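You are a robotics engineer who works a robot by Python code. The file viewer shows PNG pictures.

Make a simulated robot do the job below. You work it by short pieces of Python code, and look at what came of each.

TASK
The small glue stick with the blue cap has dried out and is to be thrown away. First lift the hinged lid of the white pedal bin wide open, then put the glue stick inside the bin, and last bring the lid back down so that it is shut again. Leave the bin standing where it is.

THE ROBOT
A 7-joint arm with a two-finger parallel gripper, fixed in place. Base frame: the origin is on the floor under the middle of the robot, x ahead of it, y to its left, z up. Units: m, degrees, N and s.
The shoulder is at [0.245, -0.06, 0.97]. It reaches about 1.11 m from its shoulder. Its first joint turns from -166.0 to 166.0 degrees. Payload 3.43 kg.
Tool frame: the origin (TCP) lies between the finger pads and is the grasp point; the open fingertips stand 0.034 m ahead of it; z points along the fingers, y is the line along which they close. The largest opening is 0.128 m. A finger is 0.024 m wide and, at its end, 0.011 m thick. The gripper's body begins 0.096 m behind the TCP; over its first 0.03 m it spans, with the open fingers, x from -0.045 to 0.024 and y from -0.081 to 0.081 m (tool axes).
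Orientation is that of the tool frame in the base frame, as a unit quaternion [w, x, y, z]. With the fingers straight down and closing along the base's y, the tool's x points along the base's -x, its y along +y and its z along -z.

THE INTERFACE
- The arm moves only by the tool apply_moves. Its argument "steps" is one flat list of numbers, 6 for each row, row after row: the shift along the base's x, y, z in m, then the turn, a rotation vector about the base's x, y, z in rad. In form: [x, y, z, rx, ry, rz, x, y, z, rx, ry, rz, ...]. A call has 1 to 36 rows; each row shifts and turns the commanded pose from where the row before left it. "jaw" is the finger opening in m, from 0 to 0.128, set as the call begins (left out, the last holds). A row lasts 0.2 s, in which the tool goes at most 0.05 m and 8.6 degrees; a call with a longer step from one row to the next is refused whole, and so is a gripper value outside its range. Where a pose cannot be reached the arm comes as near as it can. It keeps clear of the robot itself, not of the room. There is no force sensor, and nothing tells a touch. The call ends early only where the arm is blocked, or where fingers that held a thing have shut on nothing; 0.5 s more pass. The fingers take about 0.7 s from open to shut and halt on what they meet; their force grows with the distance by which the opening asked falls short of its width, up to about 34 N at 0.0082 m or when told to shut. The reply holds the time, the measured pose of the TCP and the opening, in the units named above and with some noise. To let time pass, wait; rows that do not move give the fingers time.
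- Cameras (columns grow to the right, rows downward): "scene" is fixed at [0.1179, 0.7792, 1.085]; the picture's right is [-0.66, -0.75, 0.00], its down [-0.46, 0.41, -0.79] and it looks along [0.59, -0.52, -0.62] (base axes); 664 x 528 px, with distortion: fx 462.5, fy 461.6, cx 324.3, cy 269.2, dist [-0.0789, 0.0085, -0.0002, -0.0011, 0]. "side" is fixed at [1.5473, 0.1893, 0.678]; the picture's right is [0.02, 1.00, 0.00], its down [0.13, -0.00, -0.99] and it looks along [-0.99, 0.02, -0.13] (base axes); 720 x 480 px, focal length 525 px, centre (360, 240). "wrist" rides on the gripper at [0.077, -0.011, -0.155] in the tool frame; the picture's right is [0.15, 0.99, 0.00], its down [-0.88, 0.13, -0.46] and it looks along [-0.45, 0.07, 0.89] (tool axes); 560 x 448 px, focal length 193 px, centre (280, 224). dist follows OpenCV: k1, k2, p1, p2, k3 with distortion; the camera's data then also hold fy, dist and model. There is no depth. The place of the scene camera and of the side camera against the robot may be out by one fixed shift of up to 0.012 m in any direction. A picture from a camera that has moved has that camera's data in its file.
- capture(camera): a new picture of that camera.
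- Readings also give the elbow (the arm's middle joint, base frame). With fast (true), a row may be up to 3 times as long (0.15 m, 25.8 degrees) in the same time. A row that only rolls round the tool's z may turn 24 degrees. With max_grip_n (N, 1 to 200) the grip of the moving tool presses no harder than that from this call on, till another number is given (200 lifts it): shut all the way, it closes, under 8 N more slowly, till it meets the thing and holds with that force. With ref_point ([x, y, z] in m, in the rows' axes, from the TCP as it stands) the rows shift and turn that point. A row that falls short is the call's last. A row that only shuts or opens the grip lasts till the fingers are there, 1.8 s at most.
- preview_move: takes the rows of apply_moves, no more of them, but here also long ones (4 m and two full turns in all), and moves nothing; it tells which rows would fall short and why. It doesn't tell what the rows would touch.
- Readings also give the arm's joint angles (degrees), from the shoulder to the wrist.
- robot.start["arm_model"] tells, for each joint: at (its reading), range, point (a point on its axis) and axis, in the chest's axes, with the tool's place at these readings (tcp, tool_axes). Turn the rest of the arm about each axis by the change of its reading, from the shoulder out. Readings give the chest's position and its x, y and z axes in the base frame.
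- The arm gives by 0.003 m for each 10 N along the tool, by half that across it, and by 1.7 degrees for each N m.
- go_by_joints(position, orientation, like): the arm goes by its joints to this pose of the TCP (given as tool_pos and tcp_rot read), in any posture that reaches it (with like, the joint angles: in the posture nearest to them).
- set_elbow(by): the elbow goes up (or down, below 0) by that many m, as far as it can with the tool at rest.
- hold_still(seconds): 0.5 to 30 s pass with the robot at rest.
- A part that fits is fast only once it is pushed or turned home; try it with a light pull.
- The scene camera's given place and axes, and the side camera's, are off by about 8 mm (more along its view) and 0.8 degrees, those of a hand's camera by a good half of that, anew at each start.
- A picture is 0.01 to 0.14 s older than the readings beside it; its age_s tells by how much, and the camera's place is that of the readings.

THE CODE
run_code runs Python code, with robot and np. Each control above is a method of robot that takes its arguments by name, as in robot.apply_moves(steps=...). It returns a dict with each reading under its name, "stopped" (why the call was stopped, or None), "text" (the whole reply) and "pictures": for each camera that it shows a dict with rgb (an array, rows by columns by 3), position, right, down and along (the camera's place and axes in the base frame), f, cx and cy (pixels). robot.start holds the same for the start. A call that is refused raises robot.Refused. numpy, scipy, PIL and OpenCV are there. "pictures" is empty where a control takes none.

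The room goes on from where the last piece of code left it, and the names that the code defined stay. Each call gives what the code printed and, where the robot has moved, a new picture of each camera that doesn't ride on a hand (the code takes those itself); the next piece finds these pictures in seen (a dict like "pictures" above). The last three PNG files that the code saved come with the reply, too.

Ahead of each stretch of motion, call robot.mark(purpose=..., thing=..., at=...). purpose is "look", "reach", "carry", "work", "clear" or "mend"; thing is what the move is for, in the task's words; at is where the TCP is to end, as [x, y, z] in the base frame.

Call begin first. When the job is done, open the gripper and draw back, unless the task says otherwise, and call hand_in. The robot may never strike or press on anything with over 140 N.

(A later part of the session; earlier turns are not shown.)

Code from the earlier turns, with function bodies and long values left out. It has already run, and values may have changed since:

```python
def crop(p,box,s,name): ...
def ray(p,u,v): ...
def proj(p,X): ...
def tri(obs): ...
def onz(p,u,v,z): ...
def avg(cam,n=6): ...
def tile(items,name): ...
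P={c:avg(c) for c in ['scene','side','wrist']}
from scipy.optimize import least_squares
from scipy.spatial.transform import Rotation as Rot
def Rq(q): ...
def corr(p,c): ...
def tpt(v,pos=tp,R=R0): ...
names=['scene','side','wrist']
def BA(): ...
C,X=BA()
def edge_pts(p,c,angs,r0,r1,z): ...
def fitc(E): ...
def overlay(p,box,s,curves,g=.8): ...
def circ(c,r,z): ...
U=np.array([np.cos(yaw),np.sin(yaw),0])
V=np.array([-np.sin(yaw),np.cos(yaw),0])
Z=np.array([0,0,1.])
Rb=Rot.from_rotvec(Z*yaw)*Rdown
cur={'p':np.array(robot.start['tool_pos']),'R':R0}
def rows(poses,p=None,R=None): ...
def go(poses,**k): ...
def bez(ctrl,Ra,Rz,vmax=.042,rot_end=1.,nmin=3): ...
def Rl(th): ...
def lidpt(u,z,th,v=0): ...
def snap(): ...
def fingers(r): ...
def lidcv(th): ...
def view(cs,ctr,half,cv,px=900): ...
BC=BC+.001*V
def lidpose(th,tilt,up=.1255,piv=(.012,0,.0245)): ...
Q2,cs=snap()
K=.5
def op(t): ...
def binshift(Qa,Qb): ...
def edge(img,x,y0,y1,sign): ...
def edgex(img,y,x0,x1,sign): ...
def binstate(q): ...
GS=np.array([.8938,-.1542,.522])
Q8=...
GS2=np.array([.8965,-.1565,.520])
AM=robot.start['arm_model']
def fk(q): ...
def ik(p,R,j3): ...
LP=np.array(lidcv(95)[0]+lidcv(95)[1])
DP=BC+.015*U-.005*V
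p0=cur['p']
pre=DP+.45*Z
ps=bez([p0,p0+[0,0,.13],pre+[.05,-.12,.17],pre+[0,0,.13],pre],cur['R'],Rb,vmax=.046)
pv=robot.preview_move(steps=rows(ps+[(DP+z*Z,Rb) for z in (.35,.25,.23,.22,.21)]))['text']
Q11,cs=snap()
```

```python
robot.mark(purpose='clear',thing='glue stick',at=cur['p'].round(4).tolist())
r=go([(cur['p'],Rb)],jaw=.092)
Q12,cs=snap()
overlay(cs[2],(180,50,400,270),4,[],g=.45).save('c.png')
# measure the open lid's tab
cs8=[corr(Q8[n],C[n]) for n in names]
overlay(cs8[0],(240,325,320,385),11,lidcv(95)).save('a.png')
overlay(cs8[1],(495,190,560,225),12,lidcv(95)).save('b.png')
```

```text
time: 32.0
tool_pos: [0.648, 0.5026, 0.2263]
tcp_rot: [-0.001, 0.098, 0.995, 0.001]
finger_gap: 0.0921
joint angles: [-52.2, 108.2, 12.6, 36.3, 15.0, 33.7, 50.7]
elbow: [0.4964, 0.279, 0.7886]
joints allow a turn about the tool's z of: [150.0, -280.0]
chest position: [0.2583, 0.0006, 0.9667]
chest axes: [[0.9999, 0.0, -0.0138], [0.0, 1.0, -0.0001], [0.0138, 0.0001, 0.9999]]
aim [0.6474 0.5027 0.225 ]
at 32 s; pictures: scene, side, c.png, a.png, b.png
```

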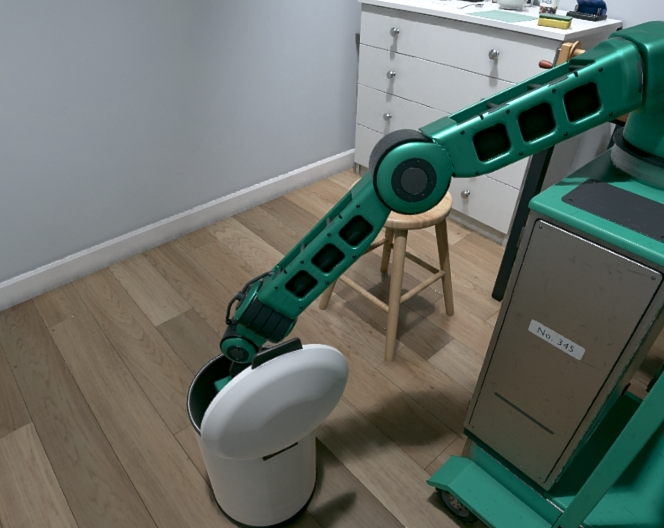

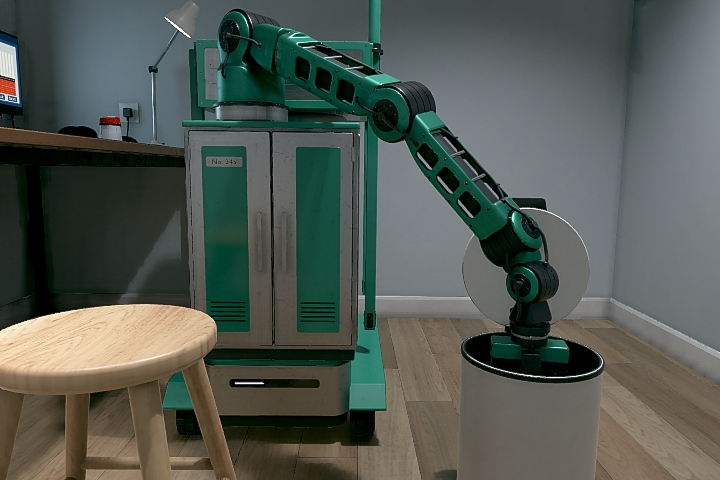

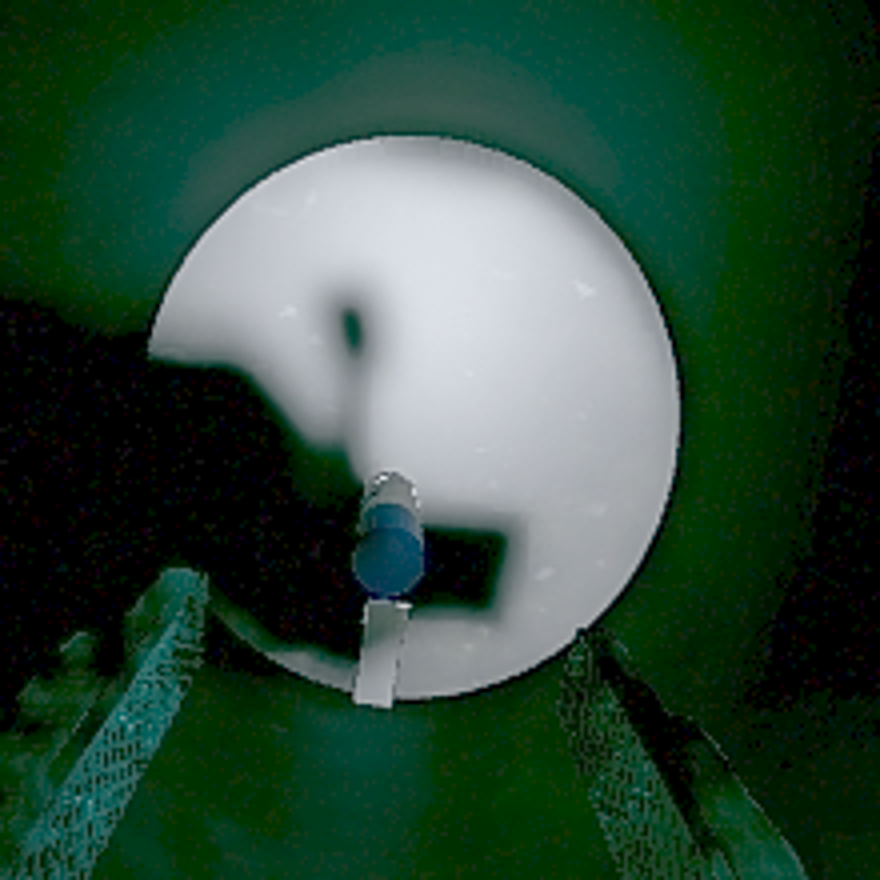

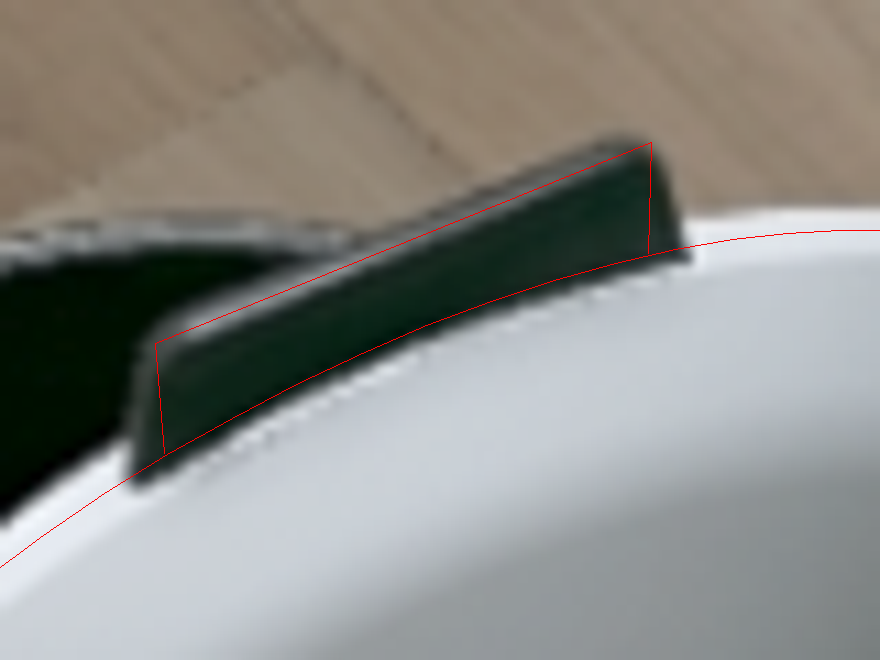

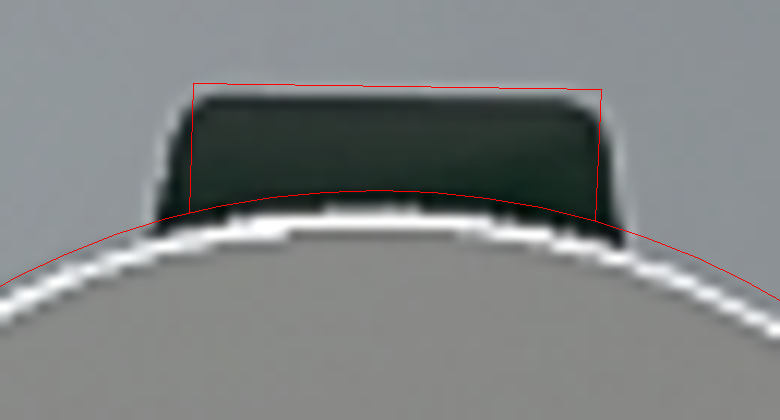

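```python
def cl(t): return lidpose(t,K*max(t,0),up=.1255,piv=(.012,0,.021))
G2,RG2=cl(95)
p0=cur['p']
a=DP+.50*Z
ctrl=np.array([a,DP+.68*Z,G2+[0,0,.11]+.01*U,G2]);t=np.linspace(0,1,300)[:,None]
Y=np.concatenate([np.linspace(p0,a,100)[:-1],(1-t)**3*ctrl[0]+3*t*(1-t)**2*ctrl[1]+3*t*t*(1-t)*ctrl[2]+t**3*ctrl[3]])
s=np.r_[0,np.cumsum(np.linalg.norm(np.diff(Y,axis=0),axis=1))];L=s[-1]
w=np.array([.4,.8,1,1,1,1,1,1,1,.9,.8,.7,.7,.65,.6,.55,.5,.4,.35,.3,.2,.12]);ss=np.cumsum(w)/w.sum()*L
tl=np.cumsum([0]*9+[1.5,3.5,5,6,6.5,6.5,6,5,4,2.5,1,0,0]);tl*=47.5/tl[-1]
ps=[(np.array([np.interp(x,s,Y[:,j]) for j in range(3)]),Rl(k)*Rb) for x,k in zip(ss,tl)]
def boxpts(lo,hi,n=6): return np.stack(np.meshgrid(*[np.linspace(l,h,n) for l,h in zip(lo,hi)]),-1).reshape(-1,3)
parts={'fing':np.r_[boxpts([-.012,.046,-.096],[.012,.06,.034],10),boxpts([-.012,-.06,-.096],[.012,-.046,.034],10)],'body':boxpts([-.045,-.07,-.16],[.024,.07,-.096]),'cam':boxpts([.055,-.035,-.2],[.11,.015,-.14])}
LP=np.array([lidpt(rr*np.cos(b),z,95,rr*np.sin(b)) for rr in np.linspace(0,.1245,10) for b in np.linspace(0,6.28,80) for z in (.348,.36)]+[lidpt(u,.3535,95,v) for u in np.linspace(.12,.14,5) for v in np.linspace(-.036,.036,15)])
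from scipy.spatial import cKDTree
T=cKDTree(LP)
for (q,R),k in zip(ps,tl): print(round((q-BC)@U,3),round(q[2],3),round(k,1),{n:round(T.query(q+R.apply(v))[0].min(),3) for n,v in parts.items()})
print(np.diff(ss).max(),robot.preview_move(steps=rows(ps+[cl(t) for t in range(90,-1,-10)]))['text'])
```

```text
0.015 0.241 0.0 {'fing': np.float64(0.128), 'body': np.float64(0.113), 'cam': np.float64(0.03)}
0.015 0.273 0.0 {'fing': np.float64(0.126), 'body': np.float64(0.114), 'cam': np.float64(0.032)}
0.015 0.313 0.0 {'fing': np.float64(0.126), 'body': np.float64(0.118), 'cam': np.float64(0.036)}
0.015 0.353 0.0 {'fing': np.float64(0.126), 'body': np.float64(0.121), 'cam': np.float64(0.039)}
0.015 0.393 0.0 {'fing': np.float64(0.126), 'body': np.float64(0.125), 'cam': np.float64(0.043)}
0.015 0.433 0.0 {'fing': np.float64(0.129), 'body': np.float64(0.128), 'cam': np.float64(0.046)}
0.015 0.473 0.0 {'fing': np.float64(0.132), 'body': np.float64(0.131), 'cam': np.float64(0.05)}
0.015 0.513 0.0 {'fing': np.float64(0.135), 'body': np.float64(0.135), 'cam': np.float64(0.066)}
0.01 0.553 0.0 {'fing': np.float64(0.134), 'body': np.float64(0.138), 'cam': np.float64(0.091)}
0.0 0.587 1.5 {'fing': np.float64(0.128), 'body': np.float64(0.141), 'cam': np.float64(0.114)}
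-0.013 0.616 5.0 {'fing': np.float64(0.119), 'body': np.float64(0.14), 'cam': np.float64(0.13)}
-0.029 0.639 10.0 {'fing': np.float64(0.108), 'body': np.float64(0.139), 'cam': np.float64(0.142)}
-0.049 0.659 16.0 {'fing': np.float64(0.096), 'body': np.float64(0.138), 'cam': np.float64(0.153)}
-0.071 0.673 22.5 {'fing': np.float64(0.084), 'body': np.float64(0.138), 'cam': np.float64(0.162)}
-0.093 0.681 29.0 {'fing': np.float64(0.07), 'body': np.float64(0.137), 'cam': np.float64(0.168)}
-0.115 0.681 35.0 {'fing': np.float64(0.055), 'body': np.float64(0.135), 'cam': np.float64(0.172)}
-0.133 0.673 40.0 {'fing': np.float64(0.039), 'body': np.float64(0.131), 'cam': np.float64(0.172)}
-0.145 0.662 44.0 {'fing': np.float64(0.026), 'body': np.float64(0.125), 'cam': np.float64(0.169)}
-0.151 0.65 46.5 {'fing': np.float64(0.015), 'body': np.float64(0.119), 'cam': np.float64(0.166)}
-0.155 0.638 47.5 {'fing': np.float64(0.01), 'body': np.float64(0.113), 'cam': np.float64(0.163)}
-0.156 0.63 47.5 {'fing': np.float64(0.007), 'body': np.float64(0.109), 'cam': np.float64(0.161)}
-0.157 0.625 47.5 {'fing': np.float64(0.004), 'body': np.float64(0.106), 'cam': np.float64(0.159)}
0.04000395908605514 every row is in reach
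at 32 s; pictures: scene, side
```

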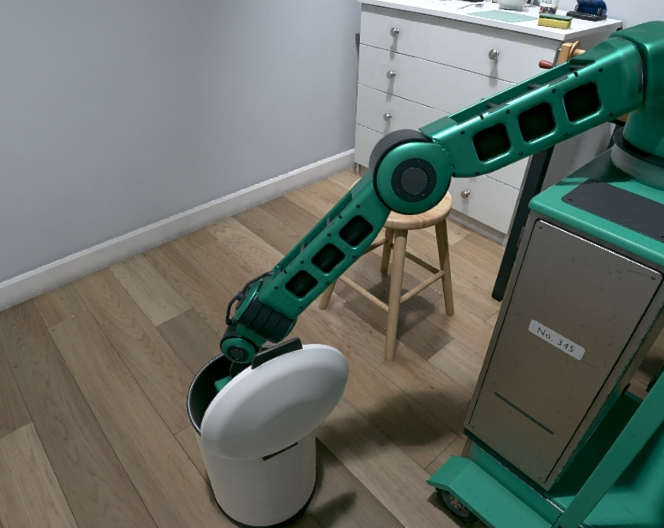

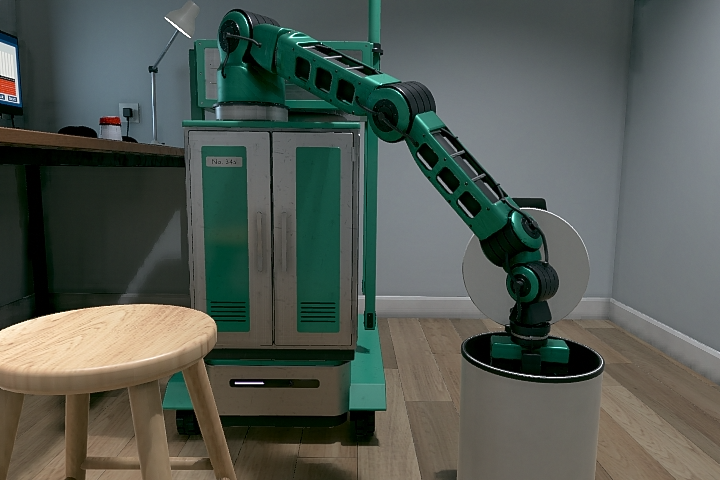

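```python
robot.mark(purpose='reach',thing='lid of the white pedal bin',at=G2.round(4).tolist())
r=go(ps)
Q13,cs=snap()
print(binshift(Q8,Q13))
view(cs,lidpt(.13,.355,95),.08,fingers(r)+lidcv(95))
```

```text
time: 37.5
tool_pos: [0.4805, 0.5415, 0.6264]
tcp_rot: [0.398, 0.09, 0.912, -0.04]
finger_gap: 0.0921
joint angles: [-87.4, 67.4, 8.9, 85.4, 62.4, 23.3, 73.9]
elbow: [0.2586, 0.3743, 1.1081]
joints allow a turn about the tool's z of: [100.0, -180.0]
chest position: [0.2582, 0.0006, 0.9668]
chest axes: [[0.9999, 0.0, -0.0136], [0.0, 1.0, -0.0001], [0.0136, 0.0001, 0.9999]]
aim [0.4799 0.5409 0.6254]
[('scene', 0.999, array([-0.03, -0.01], dtype=float32)), ('side', 1.0, array([ 0.02, -0.  ], dtype=float32))]
a (218, 293, 336, 411) 7
b (488, 164, 566, 242) 11
c (190, 118, 364, 292) 5
at 38 s; pictures: scene, side, a.png, b.png, c.png
```

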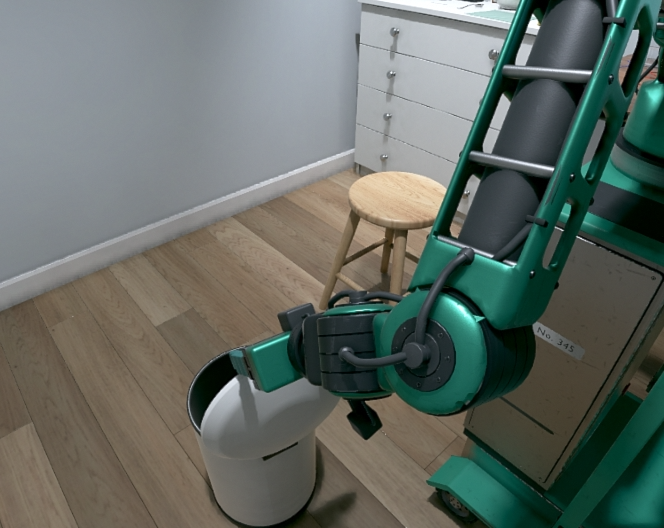

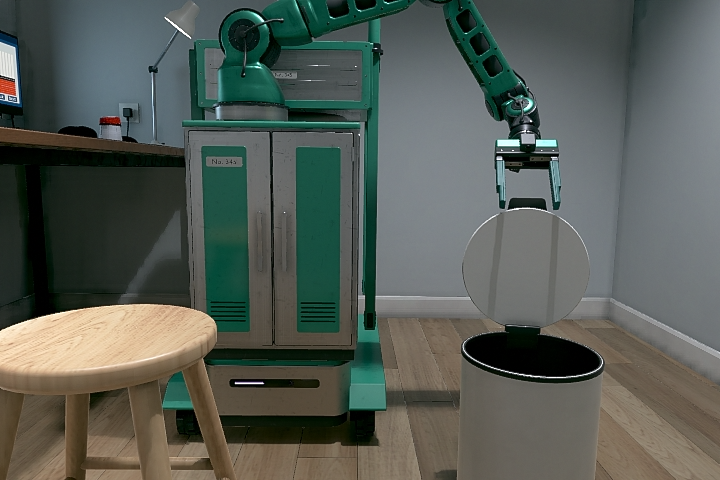

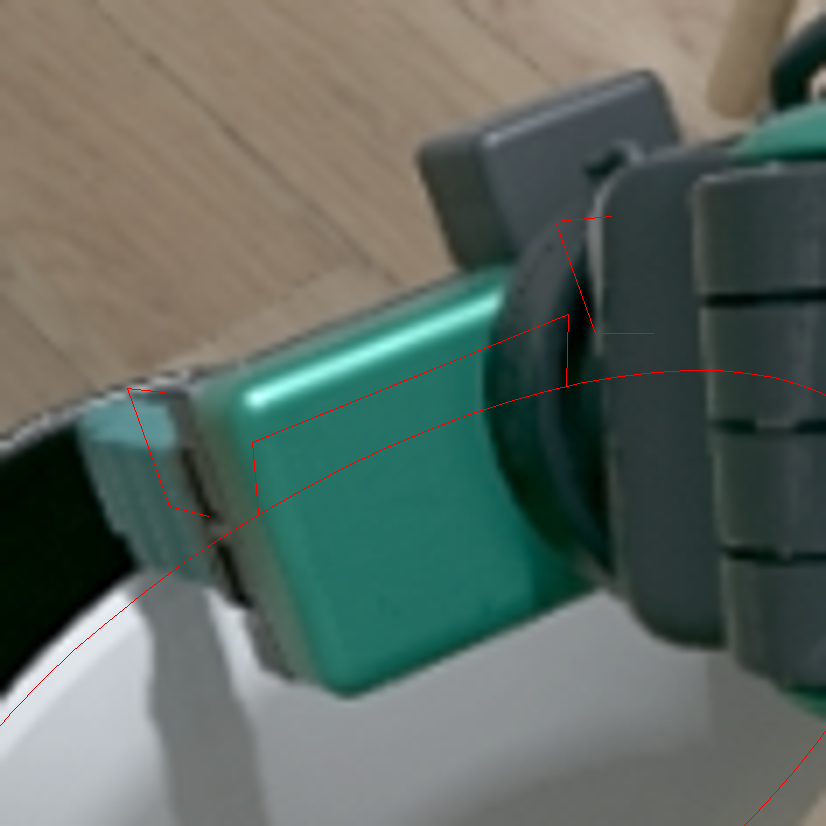

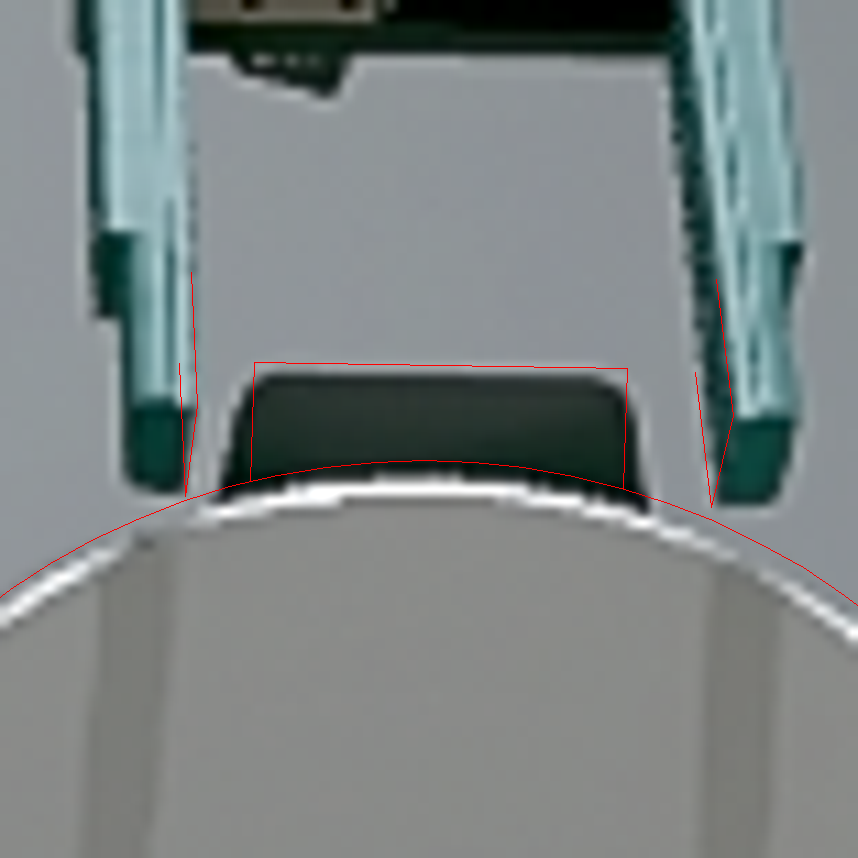

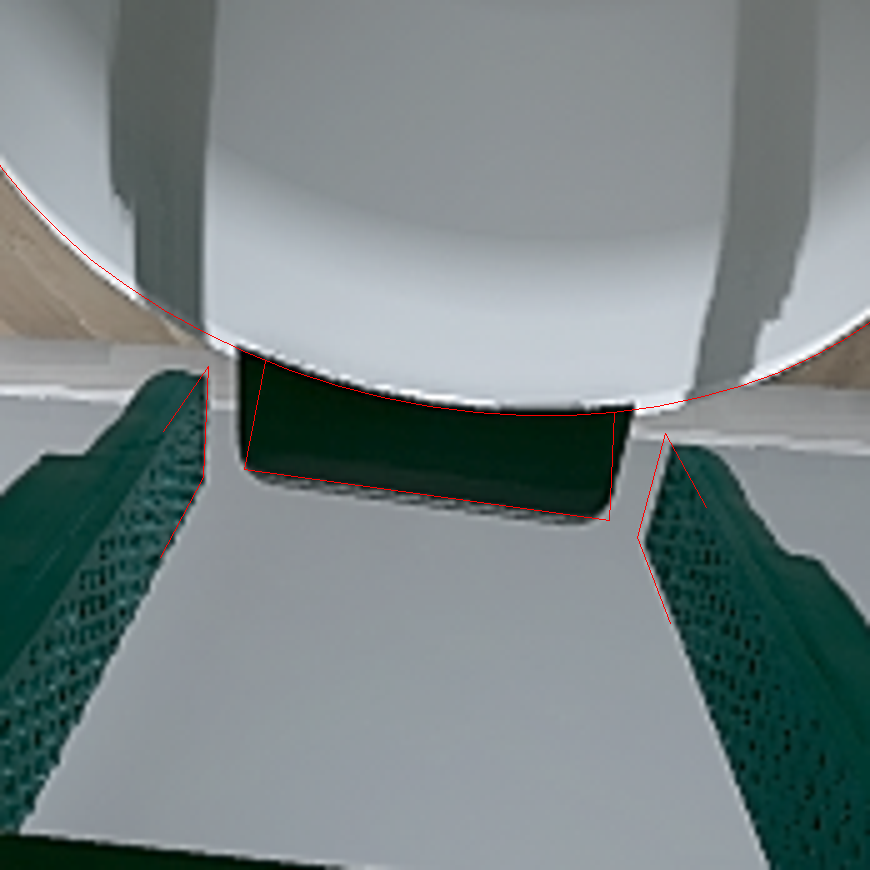

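```python
r=go([(cur['p'],cur['R'])],jaw=0.0,max_grip_n=12)
if .068<r['finger_gap']<.082:
    robot.mark(purpose='work',thing='lid of the white pedal bin',at=cl(0)[0].round(4).tolist())
    r=go([cl(t) for t in (93.5,90.5,86,81,75.5,70,64.5,59,53.5,48,42.5,37,31.5,26,21,16,11.5,7.5,4.5,2.5,1.5)])
    Q14,cs=snap()
    print(binstate(Q14))
    view(cs,lidpt(.13,.36,0),.08,fingers(r)+lidcv(0))
    tile([(q['side'],(450,310,615,400),4) for q in (Q2,Q14)],'a.png')
```

```text
time: 39.5
tool_pos: [0.4799, 0.5405, 0.6262]
tcp_rot: [0.401, 0.09, 0.911, -0.041]
finger_gap: 0.0746
joint angles: [-87.7, 67.7, 8.7, 85.2, 62.9, 23.5, 73.9]
elbow: [0.2568, 0.3797, 1.1058]
joints allow a turn about the tool's z of: [100.0, -180.0]
chest position: [0.2582, 0.0006, 0.9668]
chest axes: [[0.9999, 0.0, -0.0136], [0.0, 1.0, 0.0], [0.0136, 0.0, 0.9999]]
aim [0.4799 0.5409 0.6254]
time: 44.3
tool_pos: [0.7701, 0.4837, 0.3809]
tcp_rot: [0.006, 0.097, 0.995, -0.003]
finger_gap: 0.0741
joint angles: [-44.2, 91.1, 10.5, 48.3, 15.3, 38.7, 45.2]
elbow: [0.5666, 0.2603, 0.921]
joints allow a turn about the tool's z of: [170.0, -290.0]
chest position: [0.2584, 0.0006, 0.9667]
chest axes: [[0.9999, 0.0, -0.0139], [0.0, 1.0, -0.0001], [0.0139, 0.0001, 0.9999]]
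aim [0.7682 0.4839 0.3812]
(np.float64(383.0), np.float64(452.8), np.float64(460.29), np.float64(526.46))
a (187, 304, 263, 380) 11
b (492, 320, 594, 422) 8
c (192, 121, 360, 289) 5
at 44 s; pictures: scene, side, b.png, c.png, a.png
```

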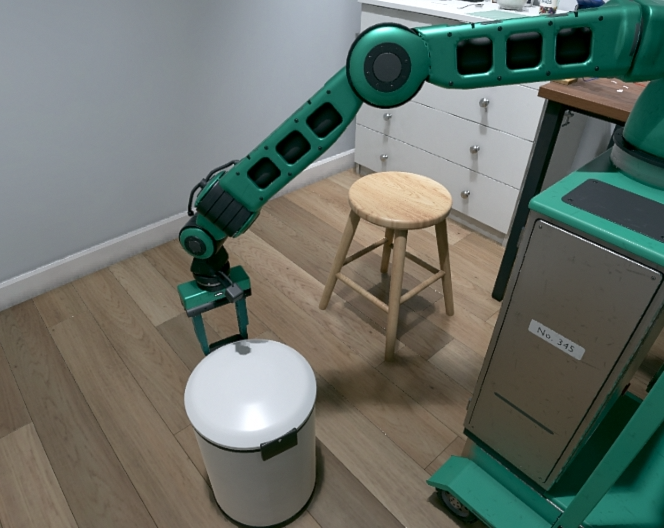

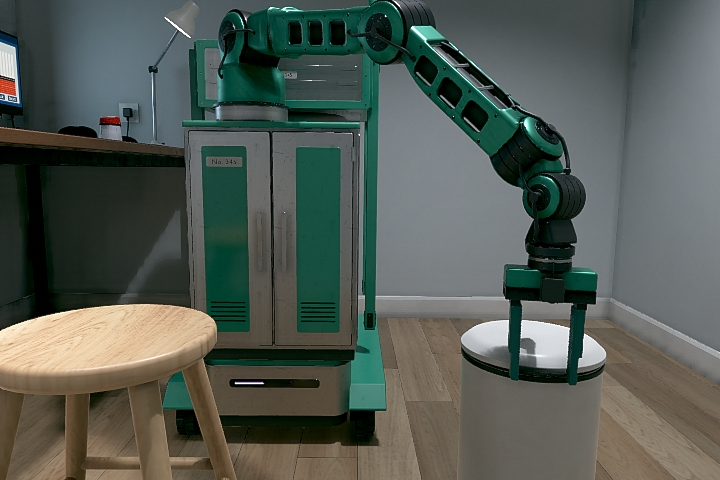

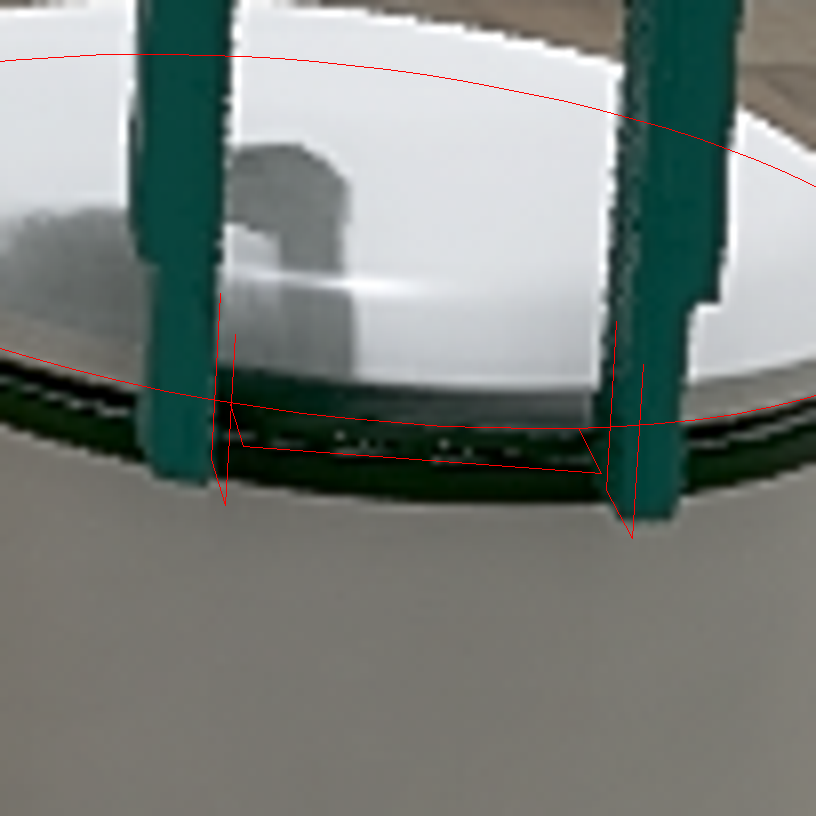

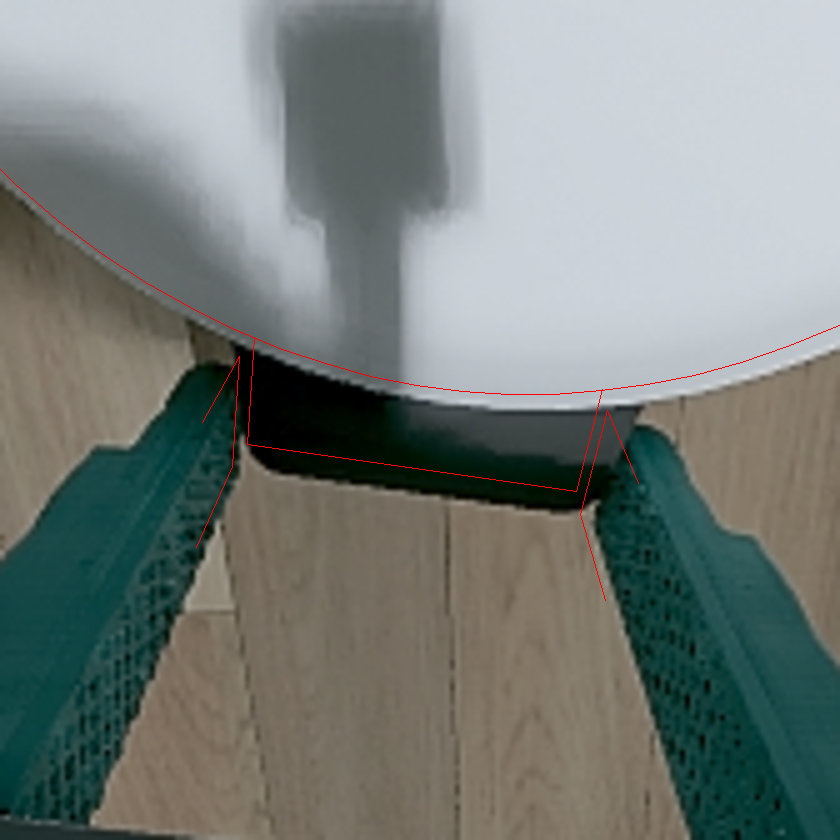

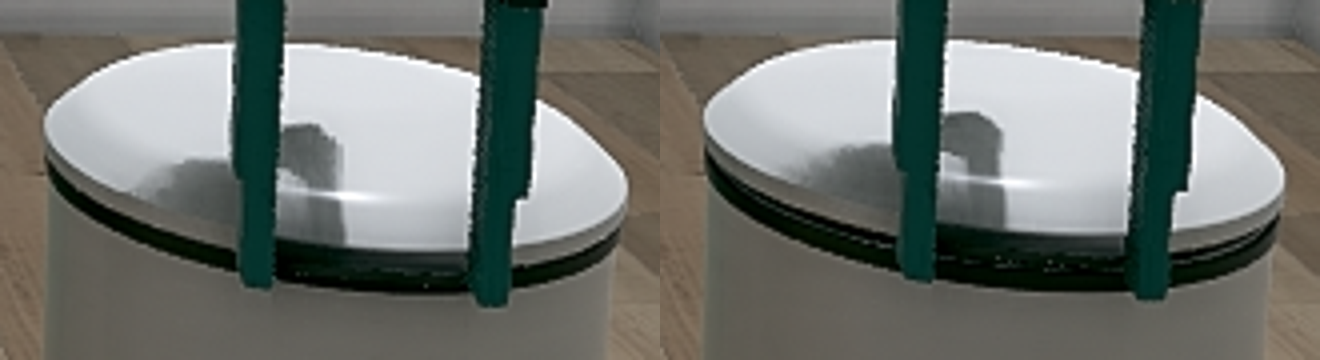

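```python
r=go([cl(t) for t in (.6,0,-.4)])
Q15,cs=snap()
end=cur['p']+[0,0,.17]
robot.mark(purpose='clear',thing='lid of the white pedal bin',at=end.round(4).tolist())
r=go([(cur['p'],cur['R'])],jaw=.11)
r=go(bez([cur['p'],end],cur['R'],Rb))
Q16,cs=snap()
print(binstate(P),binstate(Q16),binshift(P,Q16))
tile([(q['side'],(450,310,615,400),3) for q in (P,Q15,Q16)],'a.png')
tile([(q['scene'],(170,320,340,528),4) for q in (P,Q16)],'b.png')
tile([(q['side'],(500,355,590,395),8) for q in (P,Q16)],'c.png')
```

```text
time: 45.1
tool_pos: [0.7697, 0.4839, 0.3758]
tcp_rot: [0.0, 0.097, 0.995, -0.002]
finger_gap: 0.0741
joint angles: [-44.0, 92.2, 10.5, 46.6, 14.8, 39.8, 45.0]
elbow: [0.5674, 0.2628, 0.9111]
joints allow a turn about the tool's z of: [170.0, -280.0]
chest position: [0.2582, 0.0005, 0.9668]
chest axes: [[0.9999, 0.0, -0.0137], [0.0, 1.0, 0.0001], [0.0137, -0.0001, 0.9999]]
aim [0.7686 0.4838 0.3727]
time: 46.5
tool_pos: [0.7686, 0.4828, 0.3738]
tcp_rot: [0.0, 0.097, 0.995, -0.002]
finger_gap: 0.1099
joint angles: [-44.0, 92.3, 10.6, 46.6, 14.8, 39.6, 45.0]
elbow: [0.5647, 0.2624, 0.909]
joints allow a turn about the tool's z of: [170.0, -290.0]
chest position: [0.2583, 0.0006, 0.9667]
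chest axes: [[0.9999, 0.0, -0.0138], [0.0, 1.0, 0.0], [0.0138, 0.0, 0.9999]]
aim [0.7686 0.4838 0.3727]
time: 48.2
tool_pos: [0.7684, 0.4825, 0.5453]
tcp_rot: [0.0, 0.097, 0.995, -0.002]
finger_gap: 0.1099
joint angles: [-41.9, 72.1, 13.0, 65.8, 17.5, 40.8, 45.4]
elbow: [0.5702, 0.2434, 1.0719]
joints allow a turn about the tool's z of: [180.0, -290.0]
chest position: [0.2583, 0.0006, 0.9667]
chest axes: [[0.9999, 0.0, -0.0138], [0.0, 1.0, -0.0001], [0.0138, 0.0001, 0.9999]]
aim [0.7686 0.4838 0.5427]
(np.float64(383.64), np.float64(452.61), np.float64(460.25), np.float64(526.15)) (np.float64(383.01), np.float64(452.81), np.float64(460.25), np.float64(526.44)) [('scene', 0.99, array([0.7 , 0.21], dtype=float32)), ('side', 0.942, array([-0.44, -0.36], dtype=float32))]
at 48 s; pictures: scene, side, a.png, b.png, c.png
```

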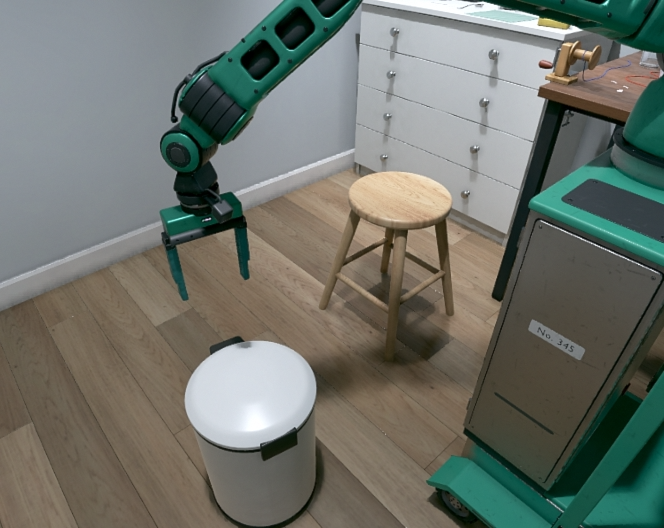

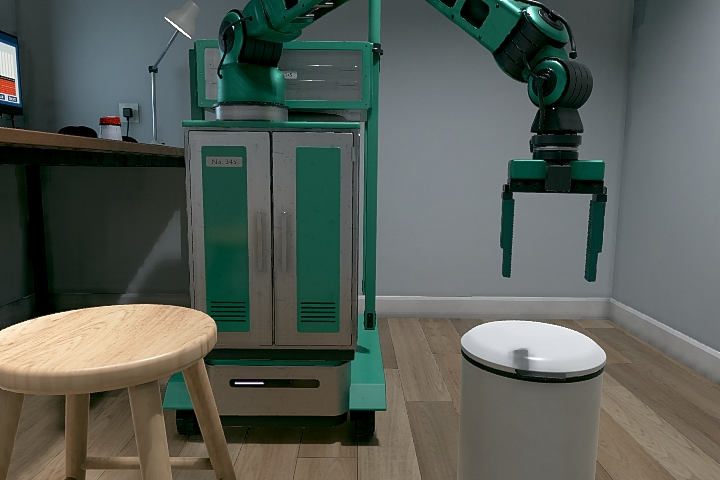

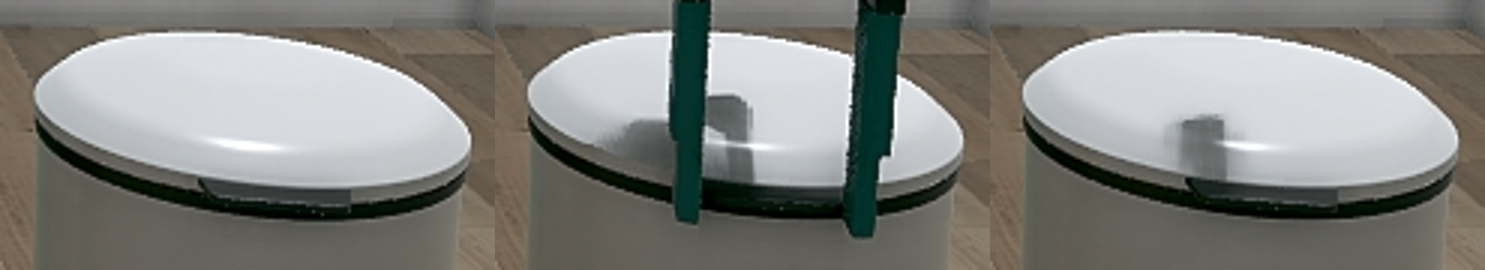

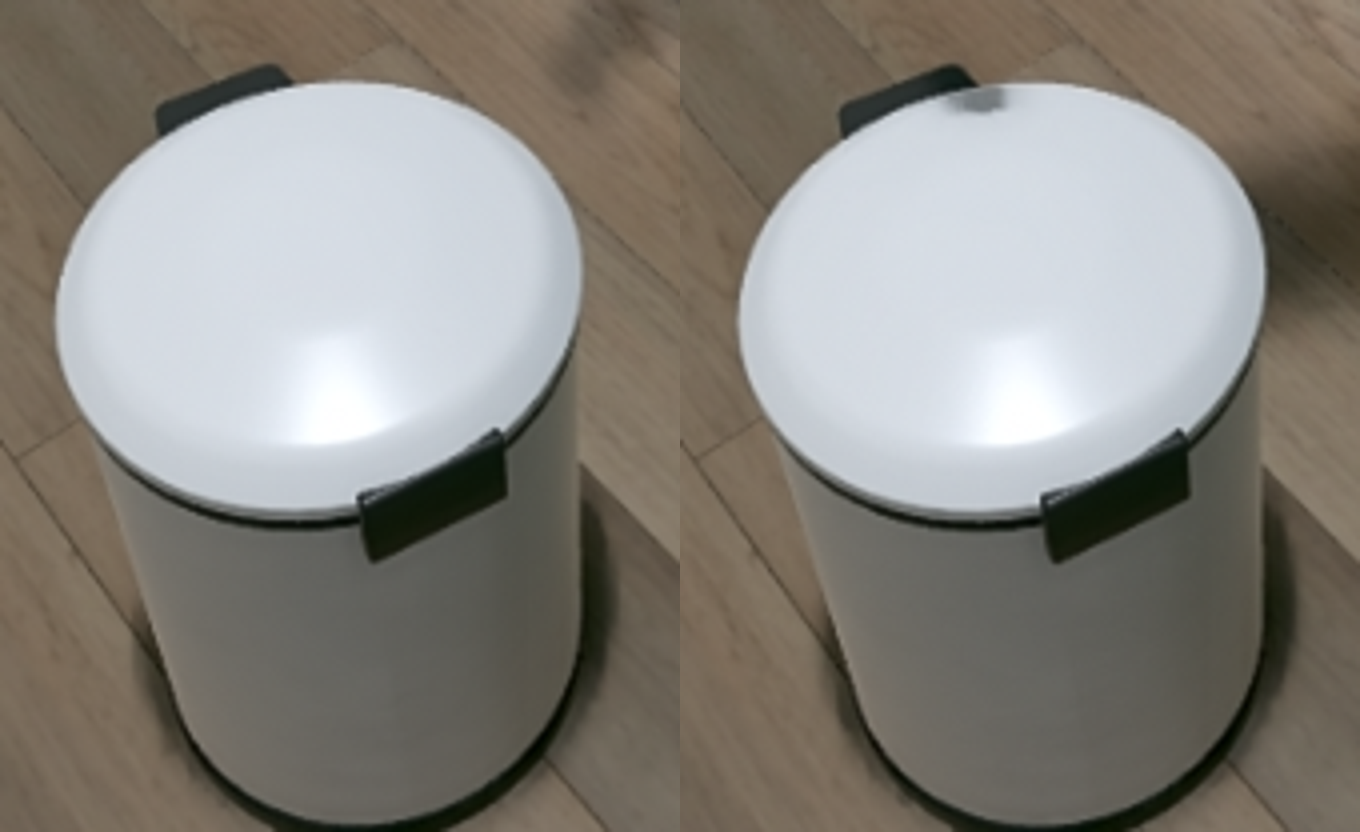

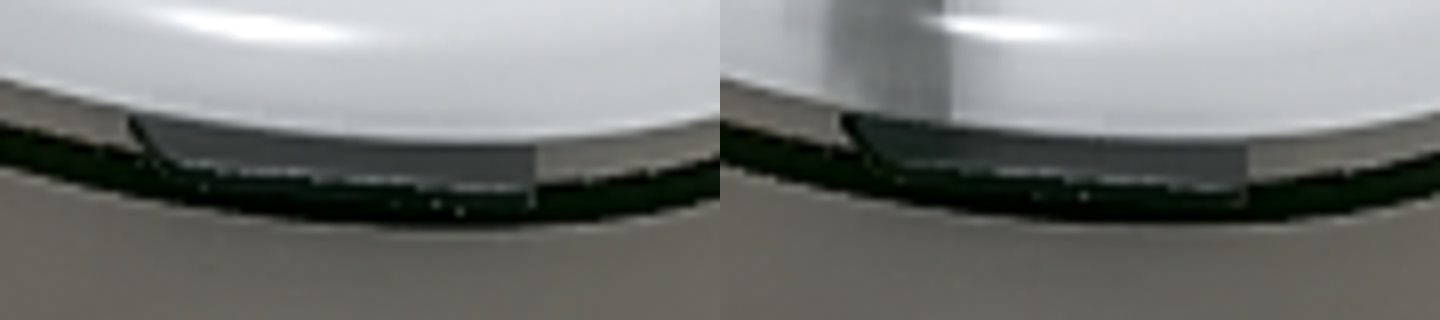

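Request:
hand_in()

```text
Handed in.
```

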